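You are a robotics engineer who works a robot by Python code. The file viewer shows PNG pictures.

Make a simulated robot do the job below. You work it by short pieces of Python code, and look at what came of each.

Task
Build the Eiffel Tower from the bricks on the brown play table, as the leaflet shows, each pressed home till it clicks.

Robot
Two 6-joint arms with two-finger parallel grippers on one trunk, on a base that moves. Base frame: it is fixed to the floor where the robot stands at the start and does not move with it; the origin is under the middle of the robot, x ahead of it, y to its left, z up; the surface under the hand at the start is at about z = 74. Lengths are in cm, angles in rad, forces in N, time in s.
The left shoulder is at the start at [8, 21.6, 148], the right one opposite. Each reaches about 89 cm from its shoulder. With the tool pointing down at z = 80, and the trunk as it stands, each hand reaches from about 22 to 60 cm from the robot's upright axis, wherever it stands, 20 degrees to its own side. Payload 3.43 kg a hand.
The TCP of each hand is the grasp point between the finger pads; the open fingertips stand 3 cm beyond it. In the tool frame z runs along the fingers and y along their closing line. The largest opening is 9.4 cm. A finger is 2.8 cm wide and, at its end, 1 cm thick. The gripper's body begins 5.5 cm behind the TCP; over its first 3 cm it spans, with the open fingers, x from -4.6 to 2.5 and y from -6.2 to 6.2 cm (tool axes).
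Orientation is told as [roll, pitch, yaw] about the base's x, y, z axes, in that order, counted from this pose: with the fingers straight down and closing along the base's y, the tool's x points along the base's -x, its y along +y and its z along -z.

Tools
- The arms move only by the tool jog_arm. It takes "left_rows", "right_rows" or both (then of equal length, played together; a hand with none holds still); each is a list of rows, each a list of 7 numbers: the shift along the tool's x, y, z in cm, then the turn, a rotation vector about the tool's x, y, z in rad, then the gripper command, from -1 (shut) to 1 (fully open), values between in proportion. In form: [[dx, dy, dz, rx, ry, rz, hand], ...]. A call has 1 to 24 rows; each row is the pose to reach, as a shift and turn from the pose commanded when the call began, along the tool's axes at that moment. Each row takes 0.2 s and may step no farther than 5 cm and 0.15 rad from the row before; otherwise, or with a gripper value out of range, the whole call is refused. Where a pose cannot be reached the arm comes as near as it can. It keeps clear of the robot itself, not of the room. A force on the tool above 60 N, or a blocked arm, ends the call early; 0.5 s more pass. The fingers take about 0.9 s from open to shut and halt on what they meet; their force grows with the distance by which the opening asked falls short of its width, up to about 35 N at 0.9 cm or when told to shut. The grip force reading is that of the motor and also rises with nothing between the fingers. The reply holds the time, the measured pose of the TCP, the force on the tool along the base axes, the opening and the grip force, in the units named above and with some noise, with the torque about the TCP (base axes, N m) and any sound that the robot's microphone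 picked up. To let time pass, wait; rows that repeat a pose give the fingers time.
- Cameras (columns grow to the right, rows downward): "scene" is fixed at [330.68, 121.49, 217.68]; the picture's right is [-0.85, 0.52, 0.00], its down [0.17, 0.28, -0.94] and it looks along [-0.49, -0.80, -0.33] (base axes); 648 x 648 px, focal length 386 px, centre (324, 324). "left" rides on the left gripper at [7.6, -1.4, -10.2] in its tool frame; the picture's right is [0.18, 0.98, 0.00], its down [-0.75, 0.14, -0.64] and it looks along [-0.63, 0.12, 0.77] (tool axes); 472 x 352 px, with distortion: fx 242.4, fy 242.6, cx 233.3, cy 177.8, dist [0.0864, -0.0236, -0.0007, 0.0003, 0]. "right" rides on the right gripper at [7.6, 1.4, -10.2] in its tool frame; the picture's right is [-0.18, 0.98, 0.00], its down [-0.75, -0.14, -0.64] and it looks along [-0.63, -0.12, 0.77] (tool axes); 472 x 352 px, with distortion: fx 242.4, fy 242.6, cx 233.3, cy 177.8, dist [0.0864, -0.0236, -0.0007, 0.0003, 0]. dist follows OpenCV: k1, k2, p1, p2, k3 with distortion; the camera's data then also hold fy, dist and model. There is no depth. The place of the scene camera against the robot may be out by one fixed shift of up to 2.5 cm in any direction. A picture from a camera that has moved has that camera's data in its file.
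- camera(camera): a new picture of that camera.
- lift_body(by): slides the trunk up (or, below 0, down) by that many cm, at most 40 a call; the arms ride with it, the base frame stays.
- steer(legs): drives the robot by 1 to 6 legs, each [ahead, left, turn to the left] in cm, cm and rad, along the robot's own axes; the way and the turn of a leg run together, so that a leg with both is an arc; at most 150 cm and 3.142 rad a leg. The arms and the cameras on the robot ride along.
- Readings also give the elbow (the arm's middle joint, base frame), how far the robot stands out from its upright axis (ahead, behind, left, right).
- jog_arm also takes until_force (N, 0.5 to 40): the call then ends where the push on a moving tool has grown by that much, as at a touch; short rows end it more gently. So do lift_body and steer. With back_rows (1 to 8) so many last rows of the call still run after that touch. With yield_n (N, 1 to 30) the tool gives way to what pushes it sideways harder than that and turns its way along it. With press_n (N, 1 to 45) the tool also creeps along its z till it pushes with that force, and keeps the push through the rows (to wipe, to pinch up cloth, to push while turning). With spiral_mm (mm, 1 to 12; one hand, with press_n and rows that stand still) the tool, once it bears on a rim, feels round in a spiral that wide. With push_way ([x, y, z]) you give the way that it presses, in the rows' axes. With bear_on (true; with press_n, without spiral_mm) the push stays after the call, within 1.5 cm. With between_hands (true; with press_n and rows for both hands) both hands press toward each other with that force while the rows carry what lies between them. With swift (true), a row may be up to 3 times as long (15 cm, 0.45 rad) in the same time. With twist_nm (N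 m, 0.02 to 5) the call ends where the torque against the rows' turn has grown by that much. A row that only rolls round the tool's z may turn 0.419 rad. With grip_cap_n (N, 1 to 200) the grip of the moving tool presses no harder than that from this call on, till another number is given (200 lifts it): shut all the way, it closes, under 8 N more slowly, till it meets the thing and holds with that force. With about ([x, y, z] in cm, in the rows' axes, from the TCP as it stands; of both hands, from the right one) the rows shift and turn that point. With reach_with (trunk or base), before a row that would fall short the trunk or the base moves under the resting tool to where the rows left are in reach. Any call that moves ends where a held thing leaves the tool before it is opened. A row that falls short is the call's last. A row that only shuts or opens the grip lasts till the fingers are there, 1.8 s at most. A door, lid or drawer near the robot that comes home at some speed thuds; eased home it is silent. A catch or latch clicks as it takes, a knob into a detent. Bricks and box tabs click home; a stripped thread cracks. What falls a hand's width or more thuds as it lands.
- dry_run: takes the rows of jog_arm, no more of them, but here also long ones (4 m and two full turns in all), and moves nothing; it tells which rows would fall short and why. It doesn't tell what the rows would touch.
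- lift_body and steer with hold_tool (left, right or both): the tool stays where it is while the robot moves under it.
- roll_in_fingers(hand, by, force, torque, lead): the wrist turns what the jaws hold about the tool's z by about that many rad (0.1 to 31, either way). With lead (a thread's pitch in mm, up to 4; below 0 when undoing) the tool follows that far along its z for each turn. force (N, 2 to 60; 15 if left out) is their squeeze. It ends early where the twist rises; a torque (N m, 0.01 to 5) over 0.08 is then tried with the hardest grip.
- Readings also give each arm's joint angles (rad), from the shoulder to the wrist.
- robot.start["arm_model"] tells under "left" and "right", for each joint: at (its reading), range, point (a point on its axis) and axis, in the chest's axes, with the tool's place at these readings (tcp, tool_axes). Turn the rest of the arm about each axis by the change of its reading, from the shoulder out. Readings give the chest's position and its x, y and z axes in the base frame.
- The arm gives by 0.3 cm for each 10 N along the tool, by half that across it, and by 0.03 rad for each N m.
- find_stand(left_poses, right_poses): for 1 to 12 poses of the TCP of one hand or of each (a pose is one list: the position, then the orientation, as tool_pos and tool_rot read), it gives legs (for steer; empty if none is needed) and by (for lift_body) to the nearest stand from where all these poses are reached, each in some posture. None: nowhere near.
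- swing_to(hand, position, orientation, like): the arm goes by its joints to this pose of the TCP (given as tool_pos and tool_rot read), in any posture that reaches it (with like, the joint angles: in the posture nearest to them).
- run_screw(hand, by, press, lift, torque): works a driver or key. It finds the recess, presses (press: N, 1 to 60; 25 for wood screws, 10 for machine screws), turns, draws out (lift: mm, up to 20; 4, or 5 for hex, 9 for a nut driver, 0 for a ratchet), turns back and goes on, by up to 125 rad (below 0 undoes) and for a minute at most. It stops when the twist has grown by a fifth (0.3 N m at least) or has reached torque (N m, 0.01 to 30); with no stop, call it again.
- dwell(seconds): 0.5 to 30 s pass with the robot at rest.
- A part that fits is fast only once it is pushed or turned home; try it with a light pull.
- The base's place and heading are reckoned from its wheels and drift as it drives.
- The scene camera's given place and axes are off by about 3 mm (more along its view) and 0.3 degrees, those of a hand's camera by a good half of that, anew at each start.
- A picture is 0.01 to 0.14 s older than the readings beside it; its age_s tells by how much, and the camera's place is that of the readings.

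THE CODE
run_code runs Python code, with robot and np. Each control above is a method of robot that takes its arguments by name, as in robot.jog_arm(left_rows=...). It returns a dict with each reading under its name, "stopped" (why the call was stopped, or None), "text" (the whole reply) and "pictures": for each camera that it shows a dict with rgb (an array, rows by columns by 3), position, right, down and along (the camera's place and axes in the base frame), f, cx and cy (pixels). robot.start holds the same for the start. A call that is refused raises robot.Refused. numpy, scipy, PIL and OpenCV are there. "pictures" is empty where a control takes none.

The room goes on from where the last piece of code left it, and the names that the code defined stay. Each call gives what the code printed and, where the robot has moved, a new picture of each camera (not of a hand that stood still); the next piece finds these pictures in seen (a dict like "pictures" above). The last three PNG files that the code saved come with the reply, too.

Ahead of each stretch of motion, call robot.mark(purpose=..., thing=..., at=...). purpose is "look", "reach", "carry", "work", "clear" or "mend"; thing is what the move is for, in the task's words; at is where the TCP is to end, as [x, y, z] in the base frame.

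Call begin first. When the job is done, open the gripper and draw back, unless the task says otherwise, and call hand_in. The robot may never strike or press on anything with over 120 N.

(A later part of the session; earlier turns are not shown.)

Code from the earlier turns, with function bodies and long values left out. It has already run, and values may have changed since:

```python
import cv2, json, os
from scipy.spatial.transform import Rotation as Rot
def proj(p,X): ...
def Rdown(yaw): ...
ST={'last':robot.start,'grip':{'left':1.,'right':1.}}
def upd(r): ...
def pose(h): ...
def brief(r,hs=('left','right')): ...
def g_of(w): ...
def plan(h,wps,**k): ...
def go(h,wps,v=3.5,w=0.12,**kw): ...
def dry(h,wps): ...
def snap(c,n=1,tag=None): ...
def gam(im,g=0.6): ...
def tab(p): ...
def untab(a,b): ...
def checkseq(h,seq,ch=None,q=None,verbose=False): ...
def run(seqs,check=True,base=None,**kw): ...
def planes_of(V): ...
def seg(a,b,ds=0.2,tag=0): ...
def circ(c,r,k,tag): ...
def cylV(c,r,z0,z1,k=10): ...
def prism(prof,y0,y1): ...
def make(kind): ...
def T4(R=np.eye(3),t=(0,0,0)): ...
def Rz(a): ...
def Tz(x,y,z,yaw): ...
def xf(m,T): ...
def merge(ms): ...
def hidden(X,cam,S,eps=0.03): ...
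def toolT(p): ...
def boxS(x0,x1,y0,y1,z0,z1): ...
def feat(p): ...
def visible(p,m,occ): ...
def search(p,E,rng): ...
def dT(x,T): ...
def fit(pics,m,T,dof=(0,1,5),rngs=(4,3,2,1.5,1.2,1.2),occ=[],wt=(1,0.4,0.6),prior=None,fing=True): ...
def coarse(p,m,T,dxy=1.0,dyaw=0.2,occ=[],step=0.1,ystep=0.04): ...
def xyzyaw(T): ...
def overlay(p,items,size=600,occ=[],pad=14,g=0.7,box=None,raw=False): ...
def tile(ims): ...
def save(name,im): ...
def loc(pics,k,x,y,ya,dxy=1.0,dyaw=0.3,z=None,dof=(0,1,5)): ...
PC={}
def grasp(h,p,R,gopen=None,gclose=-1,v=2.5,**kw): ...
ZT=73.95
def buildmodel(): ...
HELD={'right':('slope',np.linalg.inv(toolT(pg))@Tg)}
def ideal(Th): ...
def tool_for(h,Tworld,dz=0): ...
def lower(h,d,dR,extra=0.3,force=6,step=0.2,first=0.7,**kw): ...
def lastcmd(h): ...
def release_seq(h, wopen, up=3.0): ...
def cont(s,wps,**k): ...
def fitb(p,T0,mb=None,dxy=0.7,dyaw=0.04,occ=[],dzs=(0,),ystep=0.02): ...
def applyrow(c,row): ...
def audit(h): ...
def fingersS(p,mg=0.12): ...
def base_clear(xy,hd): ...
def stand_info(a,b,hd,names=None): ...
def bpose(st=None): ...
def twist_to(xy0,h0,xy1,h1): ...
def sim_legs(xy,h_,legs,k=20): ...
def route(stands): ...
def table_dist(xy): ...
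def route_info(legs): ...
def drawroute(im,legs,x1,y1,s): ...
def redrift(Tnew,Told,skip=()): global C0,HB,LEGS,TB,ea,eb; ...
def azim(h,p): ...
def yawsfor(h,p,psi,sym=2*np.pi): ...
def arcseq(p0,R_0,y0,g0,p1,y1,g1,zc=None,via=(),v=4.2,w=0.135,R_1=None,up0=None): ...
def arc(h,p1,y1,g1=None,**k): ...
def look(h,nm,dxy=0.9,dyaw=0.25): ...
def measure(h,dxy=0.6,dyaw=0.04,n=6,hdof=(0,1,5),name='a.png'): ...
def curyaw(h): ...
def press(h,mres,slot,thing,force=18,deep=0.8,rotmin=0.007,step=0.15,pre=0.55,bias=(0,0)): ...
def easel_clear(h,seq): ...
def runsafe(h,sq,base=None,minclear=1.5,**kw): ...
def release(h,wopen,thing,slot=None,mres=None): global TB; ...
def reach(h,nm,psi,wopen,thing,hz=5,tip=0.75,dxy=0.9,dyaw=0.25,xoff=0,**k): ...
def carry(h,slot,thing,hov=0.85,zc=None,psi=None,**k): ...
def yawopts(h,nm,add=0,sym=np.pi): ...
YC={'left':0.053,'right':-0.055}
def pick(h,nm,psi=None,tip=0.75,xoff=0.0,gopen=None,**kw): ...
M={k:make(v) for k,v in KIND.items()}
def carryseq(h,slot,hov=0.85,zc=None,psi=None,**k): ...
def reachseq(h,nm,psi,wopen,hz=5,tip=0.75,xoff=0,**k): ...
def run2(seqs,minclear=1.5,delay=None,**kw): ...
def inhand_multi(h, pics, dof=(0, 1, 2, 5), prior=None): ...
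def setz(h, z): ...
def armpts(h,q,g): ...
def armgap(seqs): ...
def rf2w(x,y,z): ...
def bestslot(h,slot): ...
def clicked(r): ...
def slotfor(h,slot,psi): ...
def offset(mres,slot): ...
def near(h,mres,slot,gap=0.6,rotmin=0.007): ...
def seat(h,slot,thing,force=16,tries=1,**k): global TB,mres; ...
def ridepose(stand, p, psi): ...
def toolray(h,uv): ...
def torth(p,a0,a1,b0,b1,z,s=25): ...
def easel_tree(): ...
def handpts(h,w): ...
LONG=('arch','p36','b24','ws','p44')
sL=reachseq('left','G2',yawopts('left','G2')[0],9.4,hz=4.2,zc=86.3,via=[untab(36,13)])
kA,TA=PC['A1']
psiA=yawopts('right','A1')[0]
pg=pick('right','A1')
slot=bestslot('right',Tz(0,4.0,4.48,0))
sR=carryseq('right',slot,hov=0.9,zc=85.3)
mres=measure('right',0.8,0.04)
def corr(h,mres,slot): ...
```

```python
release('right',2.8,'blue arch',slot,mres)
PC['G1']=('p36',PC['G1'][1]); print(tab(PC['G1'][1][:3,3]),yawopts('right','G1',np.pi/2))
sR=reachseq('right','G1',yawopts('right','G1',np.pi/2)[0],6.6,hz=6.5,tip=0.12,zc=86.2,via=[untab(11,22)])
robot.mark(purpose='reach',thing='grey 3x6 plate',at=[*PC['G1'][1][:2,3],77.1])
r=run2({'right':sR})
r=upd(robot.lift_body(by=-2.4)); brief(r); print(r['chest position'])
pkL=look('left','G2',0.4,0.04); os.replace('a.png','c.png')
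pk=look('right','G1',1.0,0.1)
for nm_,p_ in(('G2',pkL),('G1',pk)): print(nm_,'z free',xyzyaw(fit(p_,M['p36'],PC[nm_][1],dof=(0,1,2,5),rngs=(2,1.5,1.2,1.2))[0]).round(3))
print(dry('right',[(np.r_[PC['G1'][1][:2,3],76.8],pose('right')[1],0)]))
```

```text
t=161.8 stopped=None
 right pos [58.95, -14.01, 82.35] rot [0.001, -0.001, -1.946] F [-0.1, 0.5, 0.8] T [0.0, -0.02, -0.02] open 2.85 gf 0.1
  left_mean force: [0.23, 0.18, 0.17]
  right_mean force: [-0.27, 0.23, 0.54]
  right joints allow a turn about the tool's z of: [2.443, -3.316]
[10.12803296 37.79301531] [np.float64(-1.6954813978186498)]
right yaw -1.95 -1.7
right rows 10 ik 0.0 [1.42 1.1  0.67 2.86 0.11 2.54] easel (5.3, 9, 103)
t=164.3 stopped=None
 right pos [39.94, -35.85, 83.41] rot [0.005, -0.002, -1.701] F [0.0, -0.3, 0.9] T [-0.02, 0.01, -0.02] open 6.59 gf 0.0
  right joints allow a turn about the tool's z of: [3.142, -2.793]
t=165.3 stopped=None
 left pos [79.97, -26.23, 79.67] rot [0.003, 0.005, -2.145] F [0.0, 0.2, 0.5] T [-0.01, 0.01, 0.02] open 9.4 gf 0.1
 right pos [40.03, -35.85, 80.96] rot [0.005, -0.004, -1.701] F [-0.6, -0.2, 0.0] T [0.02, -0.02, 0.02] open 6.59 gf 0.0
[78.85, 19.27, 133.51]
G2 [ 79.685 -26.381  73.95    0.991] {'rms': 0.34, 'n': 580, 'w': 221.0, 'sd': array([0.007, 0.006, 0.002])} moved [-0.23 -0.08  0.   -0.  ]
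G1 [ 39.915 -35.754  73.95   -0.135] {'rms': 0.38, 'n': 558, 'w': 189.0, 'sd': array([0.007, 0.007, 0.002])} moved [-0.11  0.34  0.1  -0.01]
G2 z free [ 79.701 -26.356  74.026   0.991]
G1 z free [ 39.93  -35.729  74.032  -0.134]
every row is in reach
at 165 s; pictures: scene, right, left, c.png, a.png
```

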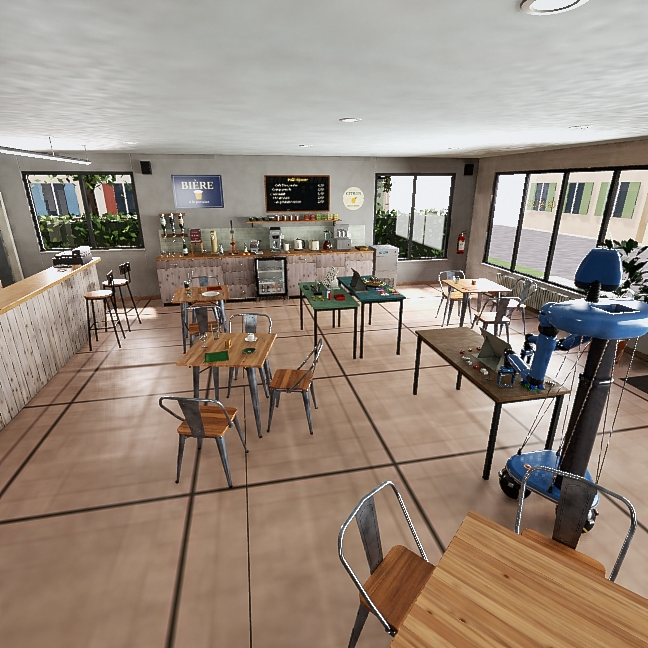

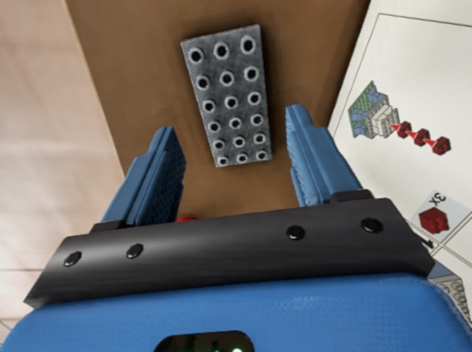

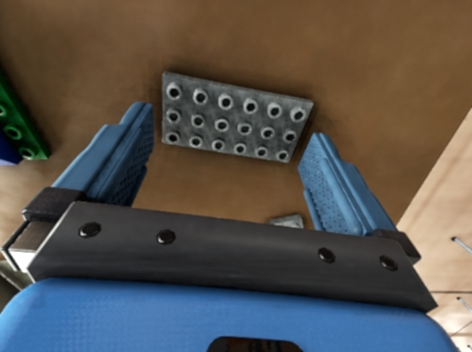

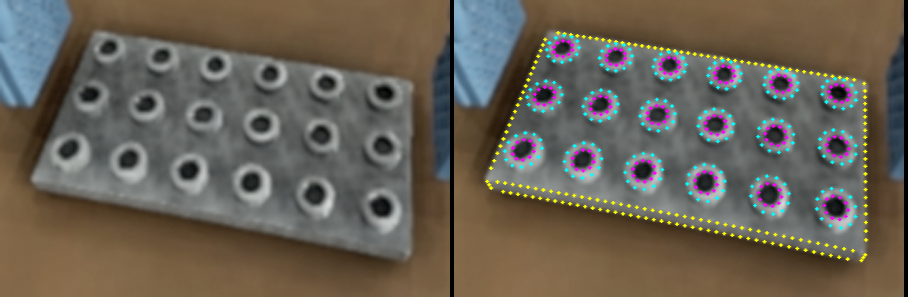

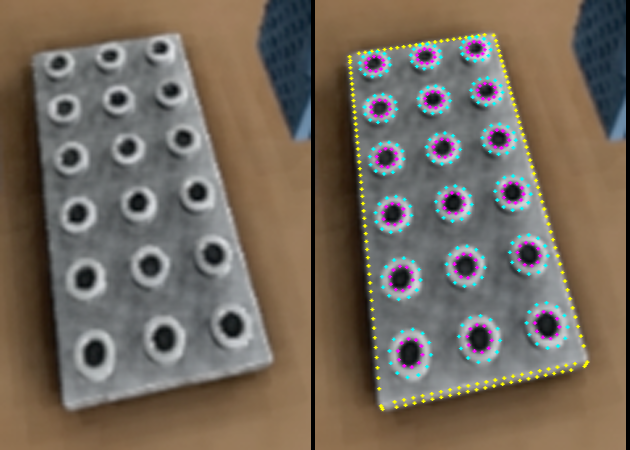

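```python
def inhand(h,nm,Th0,dxy=0.35,zfix=None,name='b.png'):
    k,Tw=PC[nm]; pg=snap(h,5,'gripped'); Tt=toolT(pg)
    T0=Tt@Th0; T0=Tz(*T0[:2,3],ZT,xyzyaw(T0)[3]); T0=coarse(pg,M[k],T0,dxy,0.02,step=0.05,ystep=0.02)
    Tg,info=fit(pg,M[k],T0,dof=(0,1,2,5),rngs=(2,1.5,1.5,1.2,1.2)); Th=np.linalg.inv(Tt)@Tg
    Tf,i2=fit(pg,M[k],Tg,dof=(0,1,2,3,4,5),rngs=(1.5,1.2,1.2)); Tf=np.linalg.inv(Tt)@Tf
    for t,i_ in((Th,info),(Tf,i2)): print('in hand',t[:3,3].round(3),'turn',Rot.from_matrix(t[:3,:3]@ideal(t)[:3,:3].T).as_rotvec().round(3),i_)
    print('world z',Tg[2,3].round(3),'tool cam',Tt[:3,3].round(2))
    save(name,overlay(pg,[(M[k],Tg)],600,raw=True,pad=25)); return pg,Th,Tf
def touchpick(h,nm,psi,xoff=0,tip=0.0,ease=0.1,gclose=-1,force=3,over=0.35):
    k,Tw=PC[nm]; R=Rdown(psi); p=np.r_[Tw[:2,3],ZT+3+tip]+R[:,0]*xoff-R[:,1]*YC[h]*0.5; g=ST['grip'][h]
    s=plan(h,[(p+[0,0,0.5],R,g)],v=1.6)+[(p+[0,0,z_],R,g) for z_ in np.arange(0.35,-over-0.01,-0.15)]
    pe=s[-1][0]+[0,0,ease]; s+=[(pe,R,g),(pe,R,gclose)]
    r=run({h:s},until_force=force,back_rows=2); brief(r,[h])
    Th=ideal(np.linalg.inv(T4(R,p))@Tw); Th[1,3]=YC[h]; return r,Th
robot.mark(purpose='reach',thing='grey 3x6 plate',at=[*PC['G1'][1][:2,3],77.1])
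r,Th0=touchpick('right','G1',yawopts('right','G1',np.pi/2)[0])
pg,Th,Tf=inhand('right','G1',Th0); HELD['right']=('p36',Th)
```

```text
t=169.6 stopped=None
 right pos [39.89, -35.77, 76.89] rot [-0.001, 0.0, -1.698] F [-0.2, 0.4, 0.7] T [0.06, 0.03, 0.0] open 4.69 gf 34.7
  right joints allow a turn about the tool's z of: [3.142, -2.793]
  a touch in row 10; it went on from row 11: 
in hand [-0.005 -0.099  3.141] turn [ 0.    -0.001  0.007] {'rms': 0.34, 'n': 524, 'w': 191.0, 'sd': array([0.008, 0.009, 0.02 , 0.002])}
in hand [-2.000e-03 -1.000e-01  3.136e+00] turn [0.004 0.    0.008] {'rms': 0.34, 'n': 524, 'w': 191.0, 'sd': array([0.011, 0.013, 0.025, 0.005, 0.008, 0.002])}
world z 73.969 tool cam [ 39.75 -35.77  77.11]
at 170 s; pictures: scene, right, b.png
```

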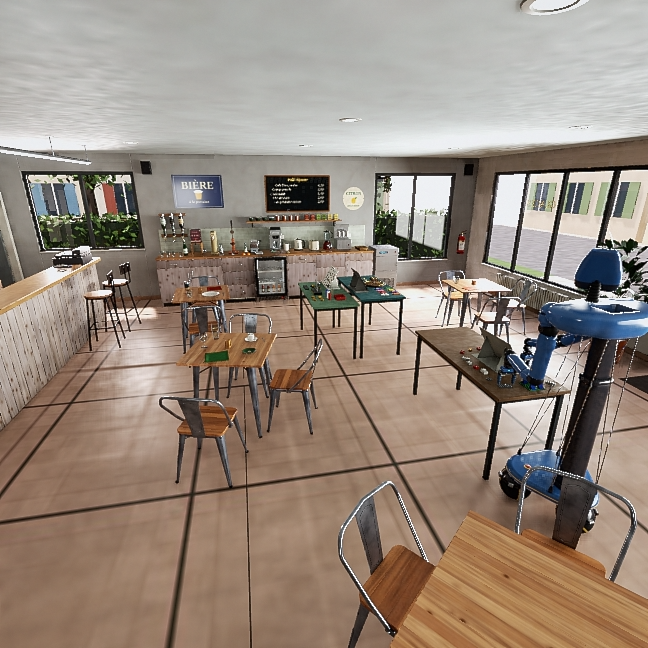

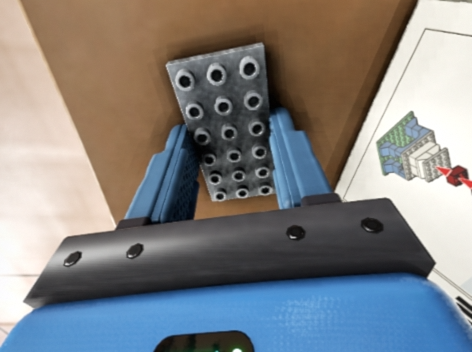

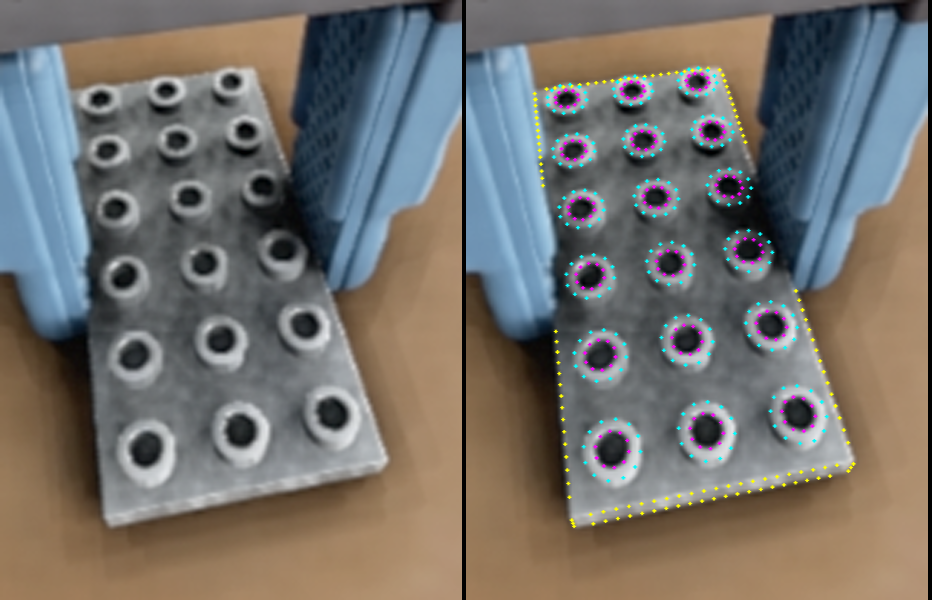

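```python
YC['right']=-0.08; YC['left']=0.02
k,Tw=PC['G2']; psi=yawopts('left','G2')[0]; R=Rdown(psi)
p=np.r_[Tw[:2,3],ZT+3+1.04+0.3]-0.8*R[:,0]
robot.mark(purpose='reach',thing='grey 3x6 plate',at=(p-[0,0,0.65]).tolist())
r=go('left',[(p,R,1)],v=0.9); brief(r,['left'])
pg,Th,Tf=inhand('left','G2',np.linalg.inv(T4(R,p))@Tw,dxy=0.5)
# where do the finger tips stand in the picture?
Tt=toolT(pg); im=cv2.resize(gam(pg['rgb'][60:190,110:370]),None,fx=6,fy=6,interpolation=cv2.INTER_CUBIC)
for s_ in(-1,1):
    for x_ in(-1.4,1.4):
        u,v=proj(pg,Tt[:3,:3]@[x_,s_*4.7,3]+Tt[:3,3]); cv2.drawMarker(im,(int((u-110+.5)*6),int((v-60+.5)*6)),(255,0,0),cv2.MARKER_CROSS,10,1)
save('a.png',im)
```

```text
t=170.7 stopped=None
 left pos [79.08, -27.13, 78.29] rot [0.002, -0.001, -2.152] F [0.0, -0.3, -0.2] T [0.03, 0.04, 0.01] open 9.4 gf 0.0
  left joints allow a turn about the tool's z of: [2.793, -2.967]
in hand [0.975 0.283 4.25 ] turn [ 0.001 -0.002 -0.005] {'rms': 0.3, 'n': 564, 'w': 232.0, 'sd': array([0.007, 0.009, 0.022, 0.002])}
in hand [0.964 0.281 4.267] turn [ 0.002 -0.009 -0.005] {'rms': 0.29, 'n': 564, 'w': 235.0, 'sd': array([0.009, 0.011, 0.024, 0.007, 0.007, 0.003])}
world z 74.018 tool cam [ 79.04 -27.1   78.27]
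at 171 s; pictures: scene, left, b.png, a.png
```

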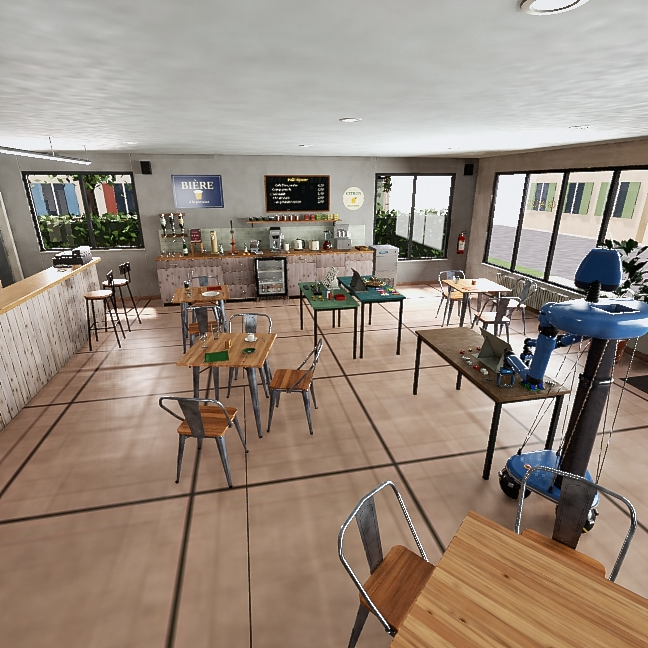

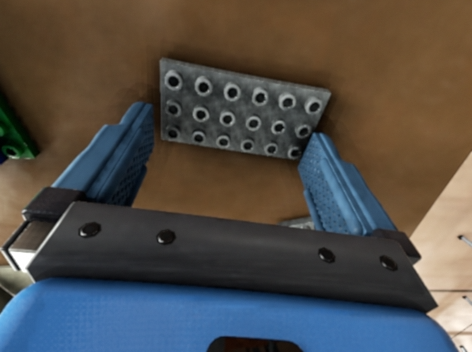

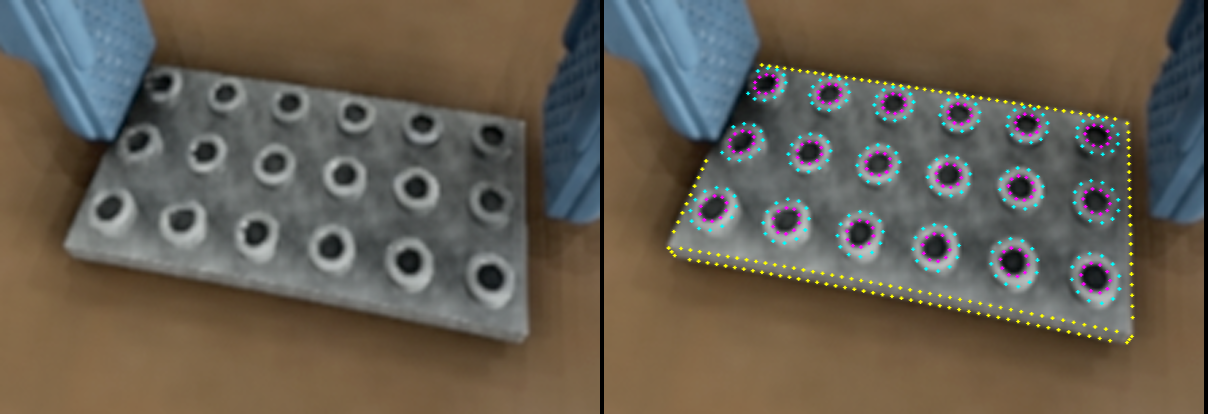

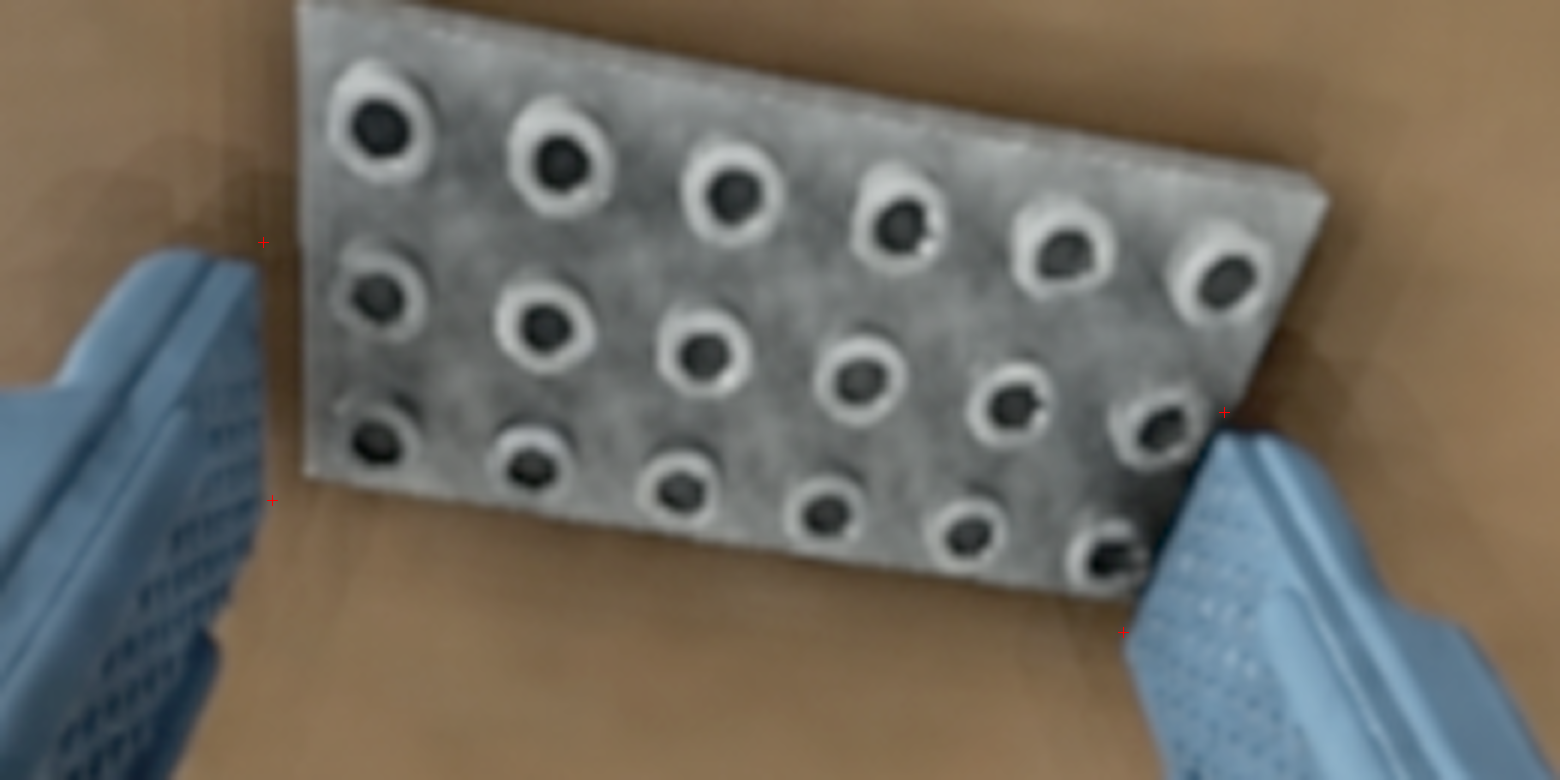

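```python
p0,Rs=pose('left'); d=Rs@np.array([0.39,0.26,0])
s=[(p0+d,Rs,1)]*2+[(p0+d-[0,0,z_],Rs,1) for z_ in np.arange(0.12,0.9,0.12)]
r=run({'left':s},until_force=2.5); brief(r,['left'])
Th0=Th.copy(); Th0[:3,3]-=[0.39,0.26,0.5]
pg,Th,Tf=inhand('left','G2',Th0,dxy=0.35)
```

```text
t=173.1 stopped=stopped in row 9 (left hand): the force on the tool changed by as much as was asked; the commanded pose now lies on the row's line, as far along as the tool got
 left pos [79.73, -26.91, 77.54] rot [0.0, -0.003, -2.152] F [0.5, 0.8, 2.4] T [0.02, 0.03, 0.0] open 9.4 gf 0.1
  left joints allow a turn about the tool's z of: [2.793, -2.967]
  stopped in row 9 (left hand): the force on the tool changed by as much as was asked; the commanded pose now lies on the row's line, as far along as the tool got
in hand [ 0.579 -0.046  3.65 ] turn [-0.    -0.    -0.005] {'rms': 0.3, 'n': 549, 'w': 218.0, 'sd': array([0.008, 0.011, 0.022, 0.002])}
in hand [ 0.563 -0.048  3.673] turn [ 0.001 -0.01  -0.005] {'rms': 0.29, 'n': 549, 'w': 225.0, 'sd': array([0.009, 0.013, 0.025, 0.007, 0.007, 0.004])}
world z 73.987 tool cam [ 79.59 -26.83  77.64]
at 173 s; pictures: scene, left, b.png
```

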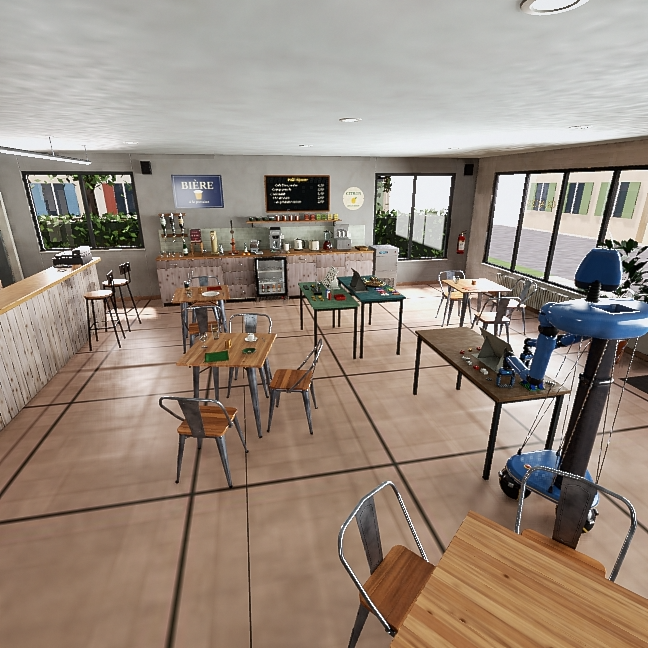

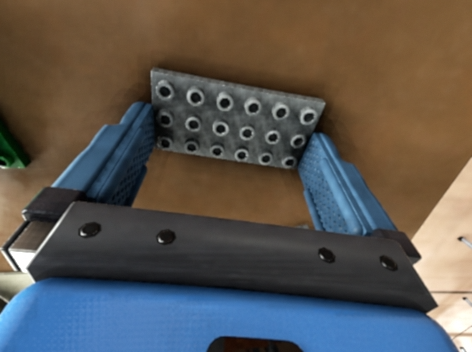

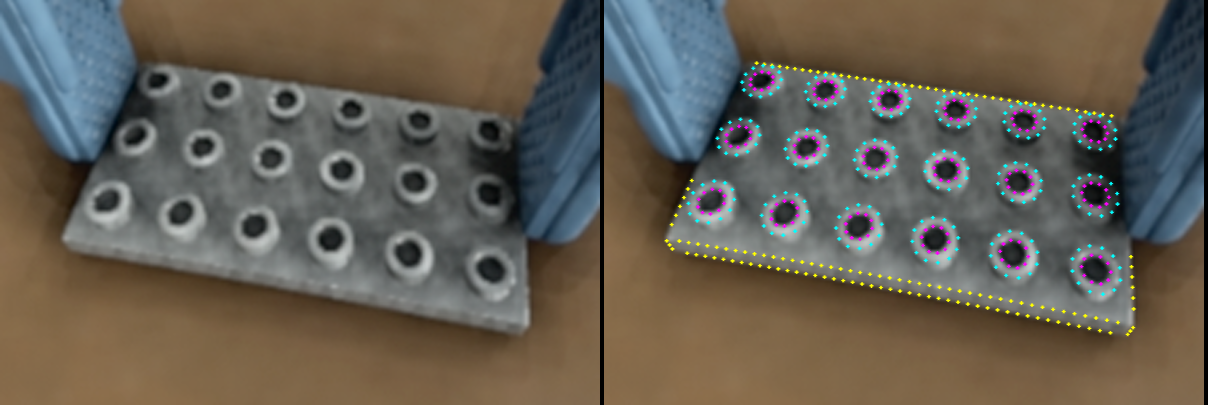

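```python
p0,Rs=pose('left'); pe=p0+[0,0,0.08]
r=run({'left':[(pe,Rs,1),(pe,Rs,-1),(pe,Rs,-1)]},grip_cap_n=22); brief(r,['left'])
pg,Th,Tf=inhand('left','G2',Th,dxy=0.2)
```

```text
t=174.1 stopped=None
 left pos [79.55, -26.87, 77.74] rot [0.0, -0.001, -2.152] F [-0.1, 0.3, 0.5] T [0.02, 0.0, -0.02] open 8.91 gf 20.0
  left_mean force: [-0.33, 0.06, 0.29]
  right_mean force: [0.28, 0.05, 0.37]
  left joints allow a turn about the tool's z of: [2.793, -2.967]
in hand [ 5.880e-01 -3.000e-03  3.716e+00] turn [-0.    -0.002 -0.005] {'rms': 0.3, 'n': 540, 'w': 215.0, 'sd': array([0.008, 0.011, 0.023, 0.002])}
in hand [ 0.571 -0.005  3.741] turn [-0.002 -0.012 -0.006] {'rms': 0.29, 'n': 541, 'w': 222.0, 'sd': array([0.01 , 0.014, 0.026, 0.007, 0.007, 0.004])}
world z 73.949 tool cam [ 79.44 -26.85  77.66]
at 174 s; pictures: scene, left, b.png
```

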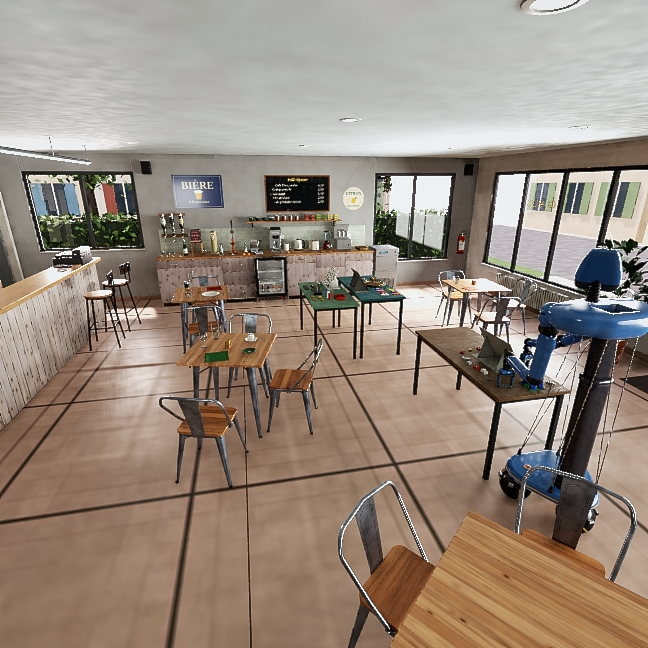

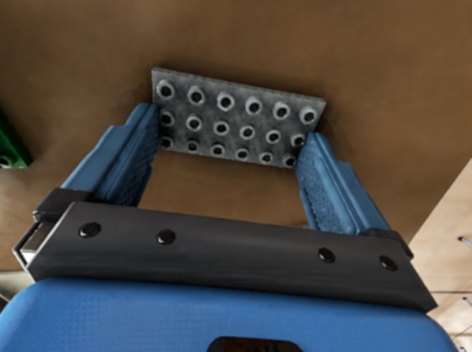

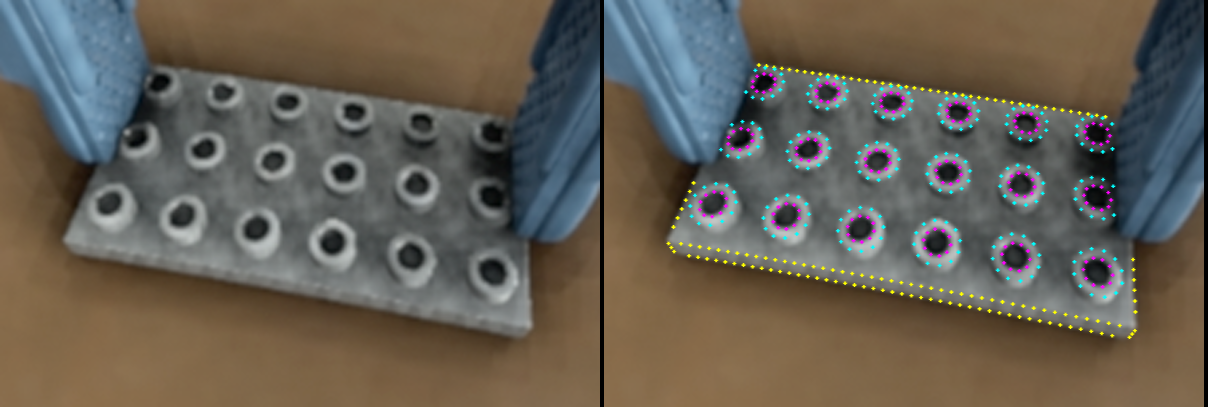

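```python
HELD['left']=('p36',Th); pgL=pg
slot=slotfor('right',Tz(2.4,0,6.4,0),-0.38)
sR=carryseq('right',slot,hov=0.9,zc=85.2,via=[untab(11,24)]); print(armgap({'right':sR}))
robot.mark(purpose='carry',thing='grey 3x6 plate',at=(sR[-1][0]-[0,0,.9]).tolist())
r=run2({'right':sR})
mres=measure('right',0.8,0.04,hdof=(0,1,2,5))
```

```text
right yaw -1.7 -0.38
(11.1, 12, (np.int64(44), np.int64(1)))
right rows 13 ik 0.0 [1.28 1.11 0.59 2.86 0.06 2.04] easel (6.0, 0, 103)
t=177.1 stopped=None
 right pos [63.19, -13.12, 84.5] rot [-0.001, -0.002, -0.376] F [-0.5, 0.0, -0.1] T [0.01, -0.01, -0.01] open 4.69 gf 35.1
  right joints allow a turn about the tool's z of: [3.84, -1.92]
held [-0.015 -0.086  3.157] turn [ 0.    -0.001  0.006] {'rms': 0.37, 'n': 523, 'w': 168.0, 'sd': array([0.01 , 0.009, 0.022, 0.002])}
build [ 62.427 -15.495  73.884   1.19 ] {'rms': 0.39, 'n': 867, 'w': 310.0, 'sd': array([0.005, 0.009, 0.022, 0.001])}
held in build [ 2.375e+00  3.150e-01  7.482e+00 -5.000e-03] tool tilt [-0.0015 -0.0001]
at 177 s; pictures: scene, right, a.png
```

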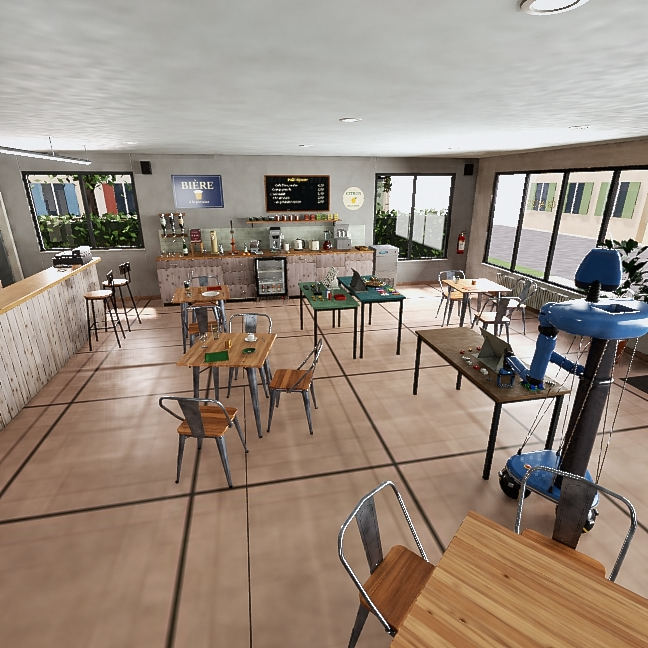

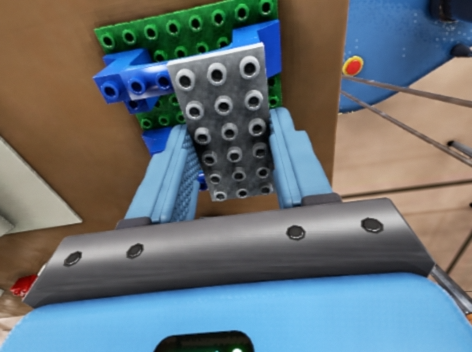

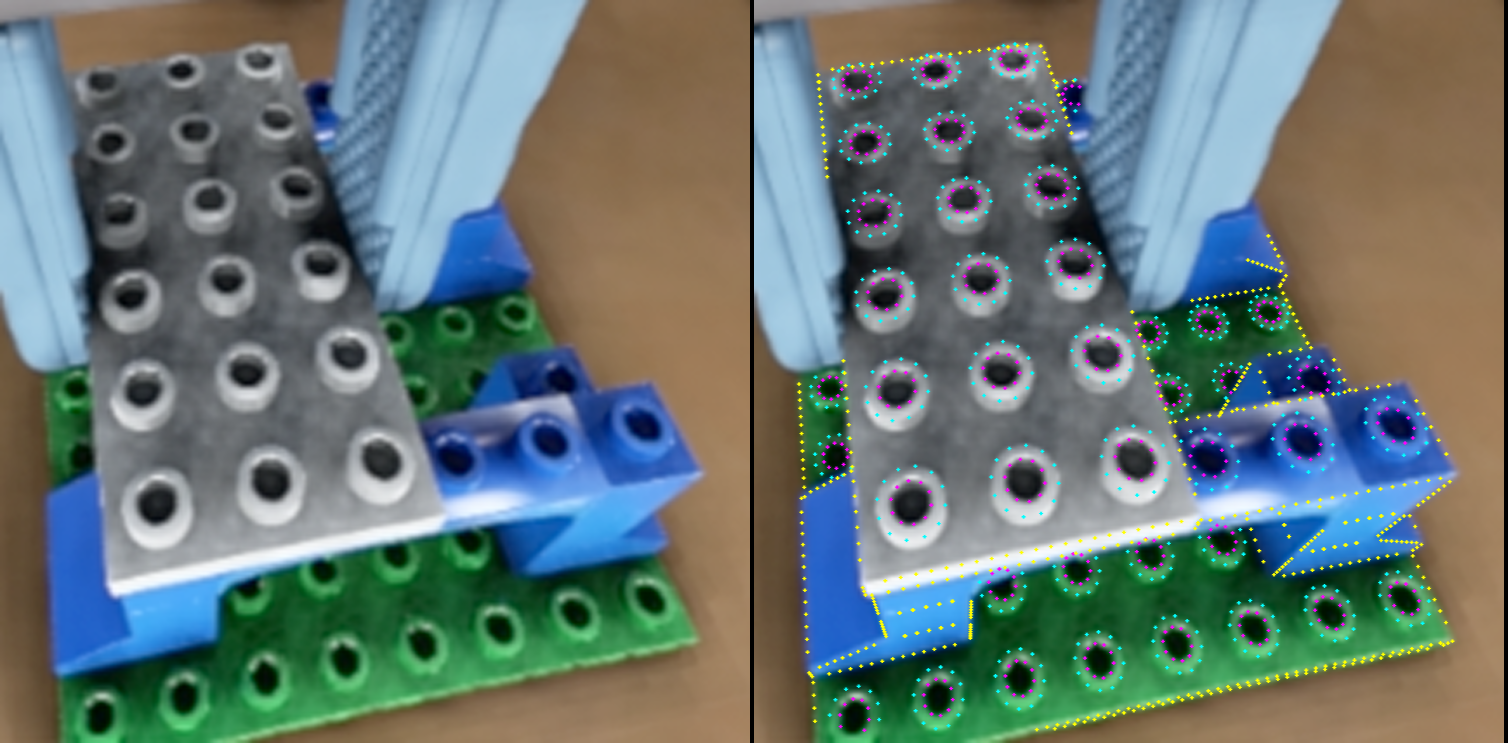

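```python
r=seat('right',slot,'grey 3x6 plate',force=26,tries=2,rotmin=0.005,deep=1.1)
```

```text
near [ 0.302 -0.094 -1.082] [0. 0. 0.]
t=177.8 stopped=None
 right pos [63.66, -13.29, 83.97] rot [-0.001, -0.002, -0.378] F [0.6, 0.0, -0.1] T [0.0, 0.0, 0.01] open 4.69 gf 34.3
  right joints allow a turn about the tool's z of: [3.84, -1.92]
held [-0.011 -0.083  3.141] turn [ 0.    -0.001  0.007] {'rms': 0.37, 'n': 523, 'w': 169.0, 'sd': array([0.006, 0.007, 0.002])}
build [ 62.617 -15.596  73.909   1.191] {'rms': 0.38, 'n': 883, 'w': 322.0, 'sd': array([0.004, 0.009, 0.02 , 0.001])}
held in build [ 2.355e+00  7.900e-02  7.038e+00 -5.000e-03] tool tilt [-0.0002 -0.001 ]
shift [ 0.09   0.012 -0.638] turn [0. 0. 0.]
t=181.2 stopped=stopped in row 13 (right hand): the force on the tool changed by as much as was asked; the commanded pose now lies on the row's line, as far along as the tool got
 right pos [63.86, -13.3, 83.43] rot [-0.001, -0.002, -0.378] F [0.6, -0.8, 1.7] T [0.02, 0.0, 0.01] open 4.69 gf 34.9
  right joints allow a turn about the tool's z of: [3.84, -1.92]
  heard: click
  stopped in row 13 (right hand): the force on the tool changed by as much as was asked; the commanded pose now lies on the row's line, as far along as the tool got
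seat [ 63.75 -13.28  83.33]
held [-0.01  -0.083  3.141] turn [ 0.    -0.001  0.006] {'rms': 0.35, 'n': 523, 'w': 179.0, 'sd': array([0.006, 0.007, 0.002])}
build [ 62.794 -15.596  73.92    1.187] {'rms': 0.37, 'n': 890, 'w': 337.0, 'sd': array([0.004, 0.008, 0.018, 0.001])}
held in build [ 2.367e+00 -2.000e-03  6.415e+00 -3.000e-03] tool tilt [-0.002  -0.0004]
OFFSET [-0.033 -0.002  0.015] CLICK
at 181 s; pictures: scene, right, a.png
```

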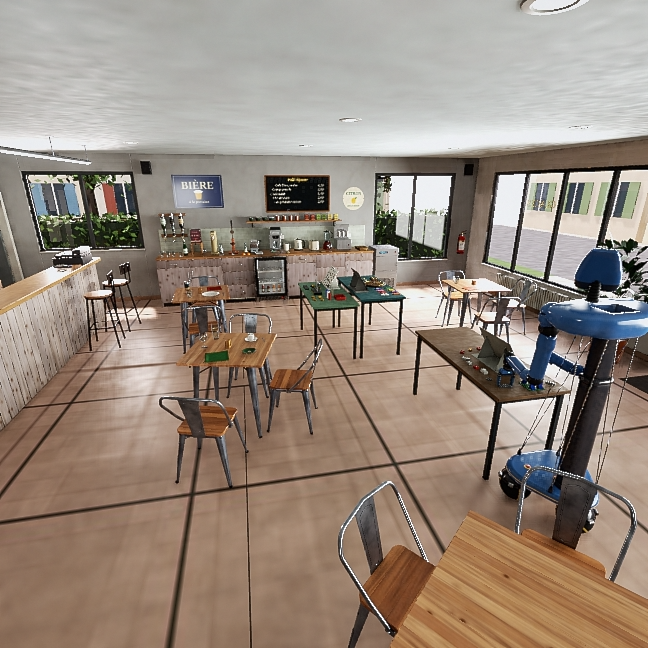

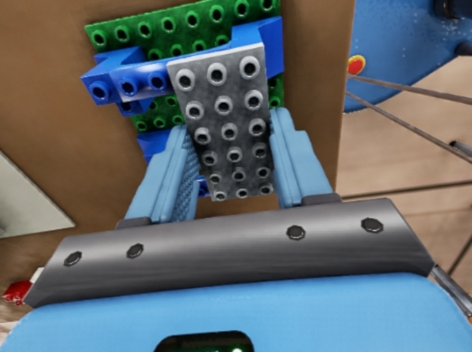

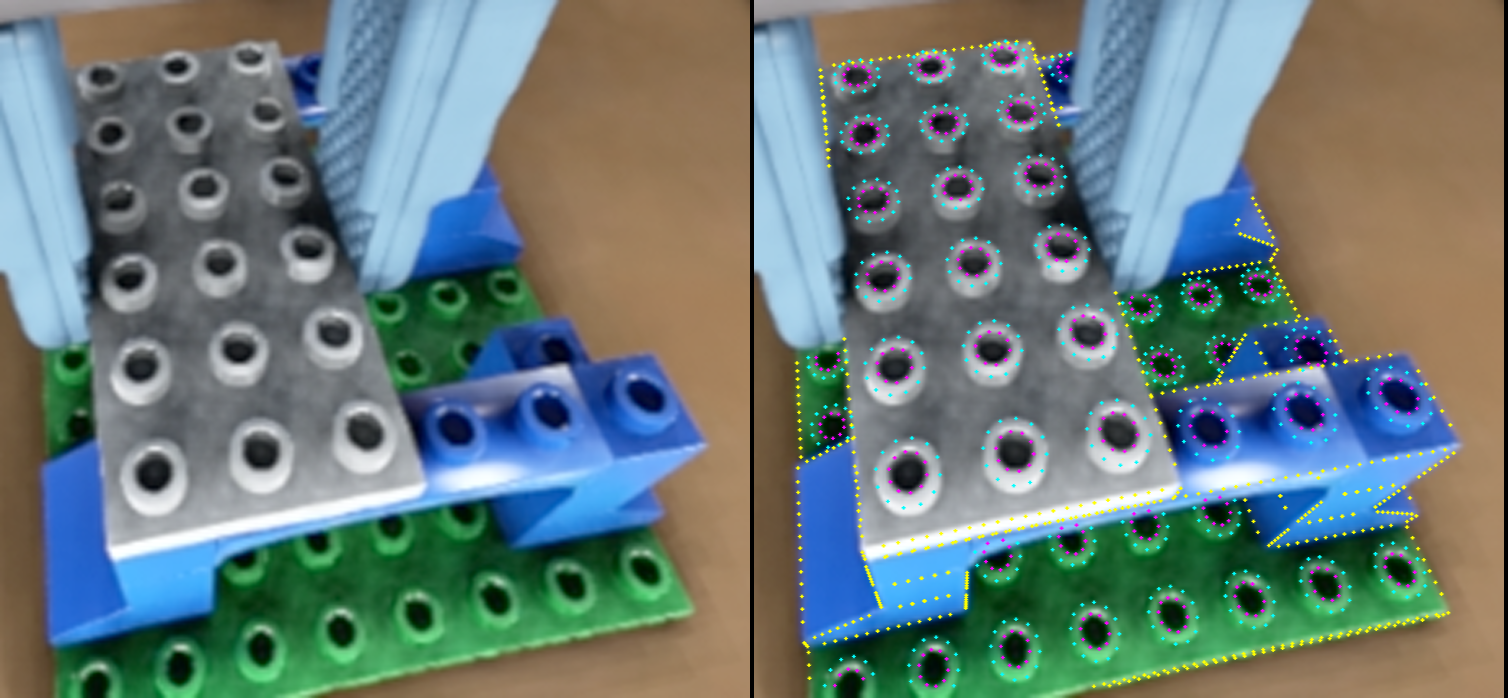

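```python
release('right',6.0,'grey 3x6 plate',slot,mres)
sR=arc('right',rf2w(38,-31,85),-1.3,g_of(7.5),zc=85.2)
slot=bestslot('left',Tz(-2.4,0,6.4,0))
sL=carryseq('left',slot,hov=1.3,zc=85.9,v=2.8)
sL=[(*pose('left'),-1)]*2+sL
print(armgap({'left':sL,'right':sR}))
robot.mark(purpose='carry',thing='grey 3x6 plate',at=(sL[-1][0]-[0,0,1.3]).tolist())
r=run2({'left':sL,'right':sR})
mres=measure('left',0.8,0.04,hdof=(0,1,2,5))
_=inhand_multi('left',[mres[0]],(0,1,2,3,4,5))
```

```text
t=182.0 stopped=None
 right pos [63.84, -13.27, 83.41] rot [-0.001, 0.0, -0.378] F [0.3, -0.4, -0.2] T [0.04, -0.01, 0.01] open 5.97 gf 0.1
  left_mean force: [-0.14, 0.3, 0.36]
  right_mean force: [0.11, -0.12, 0.14]
  right joints allow a turn about the tool's z of: [3.84, -1.92]
turn by 0.20 to -1.95
left yaw -2.15 -1.95
(11.4, 0, (np.int64(44), np.int64(0)))
left rows 13 ik 0.0 [1.23 1.14 0.64 2.86 0.04 2.39] easel (11.4, 9, 14)
right rows 9 ik 0.0 [1.29 1.01 0.47 2.86 0.05 2.05] easel (16.6, 1, 0)
hands apart 22.6
t=185.1 stopped=None
 left pos [61.78, -18.41, 85.35] rot [0.001, 0.002, -1.951] F [-0.2, -0.7, 0.3] T [0.0, -0.01, 0.04] open 8.91 gf 20.3
 right pos [36.22, -5.23, 84.89] rot [0.004, -0.001, -1.3] F [-0.3, 1.1, 0.3] T [-0.02, 0.01, -0.01] open 7.53 gf 0.2
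  left joints allow a turn about the tool's z of: [3.491, -2.269]
  right joints allow a turn about the tool's z of: [3.84, -1.92]
held [ 0.559 -0.007  3.759] turn [-0.    -0.002 -0.006] {'rms': 0.41, 'n': 541, 'w': 162.0, 'sd': array([0.008, 0.013, 0.025, 0.002])}
build [ 62.694 -15.67   73.922   1.185] {'rms': 0.42, 'n': 434, 'w': 126.0, 'sd': array([0.007, 0.008, 0.023, 0.002])}
held in build [-2.279 -0.05   7.616  0.009] tool tilt [0.0009 0.0035]
in hand [ 0.56  -0.005  3.76 ] turn [-0.003  0.005 -0.006] {'rms': 0.41, 'n': 541, 'w': 162.0, 'sd': array([0.016, 0.009, 0.027, 0.009, 0.007, 0.004])}
at 185 s; pictures: scene, right, left, a.png
```

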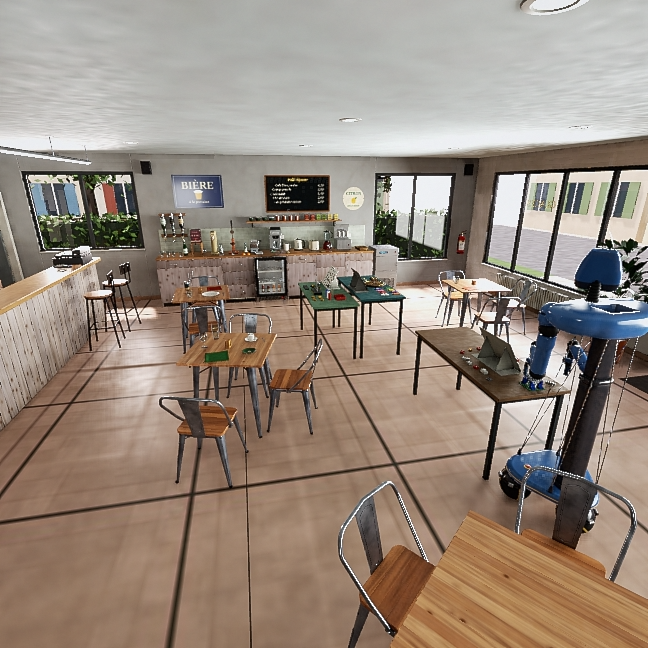

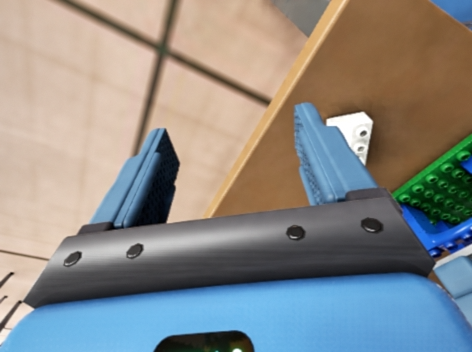

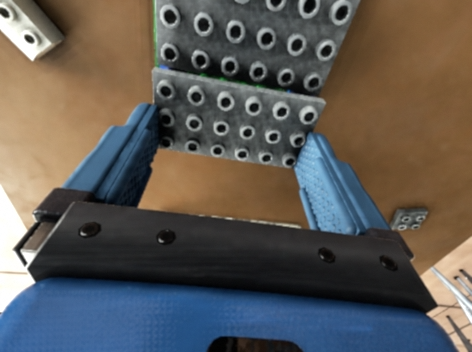

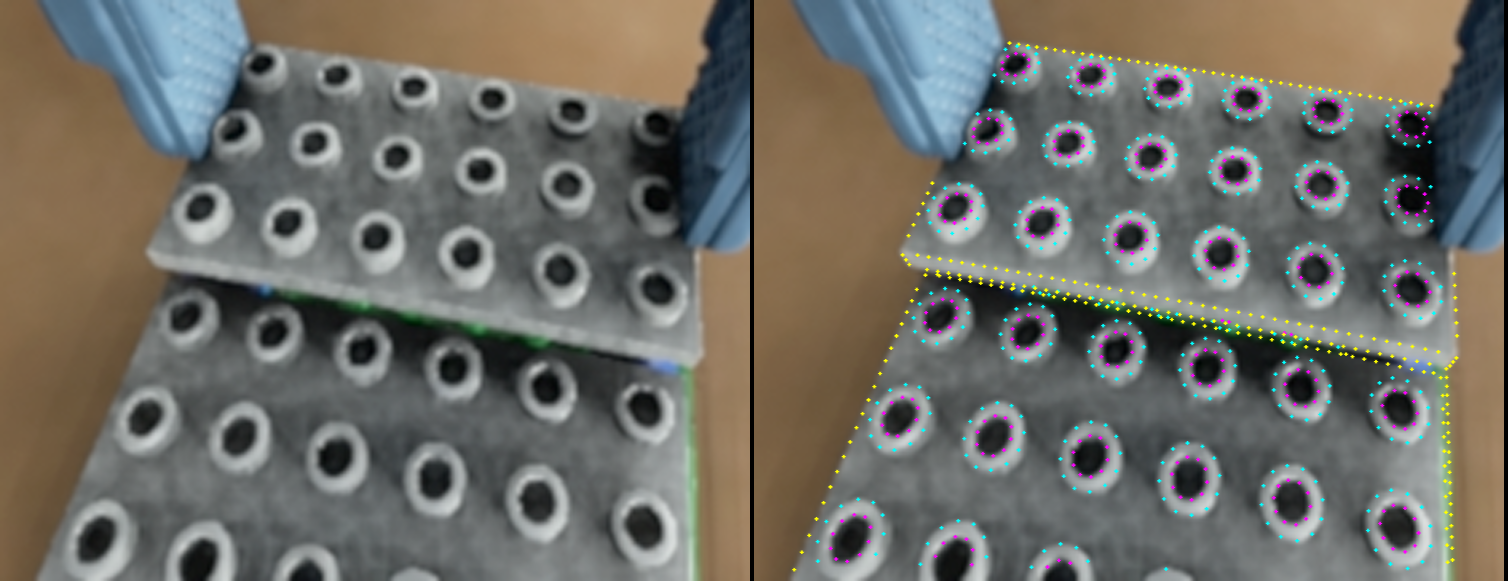

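```python
HELD['left']=('p36',np.linalg.inv(mres[1])@mres[2]); setz('left',3.73)
def near(h,mres,slot,gap=0.6,rotmin=0.005,shift=(0,0)):
    d,dR=corr(h,mres,Tz(shift[0],shift[1],0,0)@slot); p0,Rs=pose(h); g=ST['grip'][h]
    rv=Rot.from_matrix(dR).as_rotvec(); Rr=Rot.from_matrix(mres[1][:3,:3]@Rs.T).as_rotvec(); rv[:2]+=0.5*Rr[:2]
    rv=np.where(np.abs(rv)<rotmin,0,rv); dR=Rot.from_rotvec(rv).as_matrix()
    off=Rs@HELD[h][1][:3,3]; d=d+off-dR@off; dz=min(d[2]+gap,0)
    k=max(2,int(np.ceil(-dz/0.45))+1)
    s=[(p0+[d[0],d[1],dz*i/(k-1) if i else dz*0.1],dR@Rs,g) for i in range(k)]
    print('near',d.round(3),rv.round(4)); r=run({h:s},check=False,until_force=5); brief(r,[h]); return r
TB=mres[3]; mres=measure('left',0.2,0.02)
near('left',mres,slot,gap=0.55,shift=(-0.14,0))
TB=mres[3]; mres=measure('left',0.4,0.02); print(offset(mres,slot).round(3))
```

```text
held [ 0.574 -0.007  3.73 ] turn [-0.    -0.002 -0.006] {'rms': 0.41, 'n': 541, 'w': 162.0, 'sd': array([0.008, 0.006, 0.002])}
build [ 62.692 -15.673  73.925   1.184] {'rms': 0.42, 'n': 432, 'w': 127.0, 'sd': array([0.007, 0.008, 0.023, 0.002])}
held in build [-2.261 -0.051  7.641  0.009] tool tilt [0.0009 0.0035]
near [-0.158 -0.237 -1.241] [ 0.      0.     -0.0087]
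t=186.2 stopped=None
 left pos [61.59, -18.8, 84.61] rot [0.002, 0.0, -1.961] F [0.3, 0.6, 0.4] T [0.01, 0.03, 0.0] open 8.91 gf 19.9
  left joints allow a turn about the tool's z of: [3.491, -2.269]
held [ 0.587 -0.011  3.73 ] turn [-0.    -0.002 -0.004] {'rms': 0.35, 'n': 540, 'w': 192.0, 'sd': array([0.008, 0.006, 0.002])}
build [ 62.735 -15.721  73.836   1.191] {'rms': 0.33, 'n': 418, 'w': 152.0, 'sd': array([0.006, 0.007, 0.019, 0.002])}
held in build [-2.617e+00  2.800e-02  6.951e+00 -6.000e-03] tool tilt [-0.0012  0.0045]
[-0.217  0.028  0.551]
at 186 s; pictures: scene, left, a.png
```

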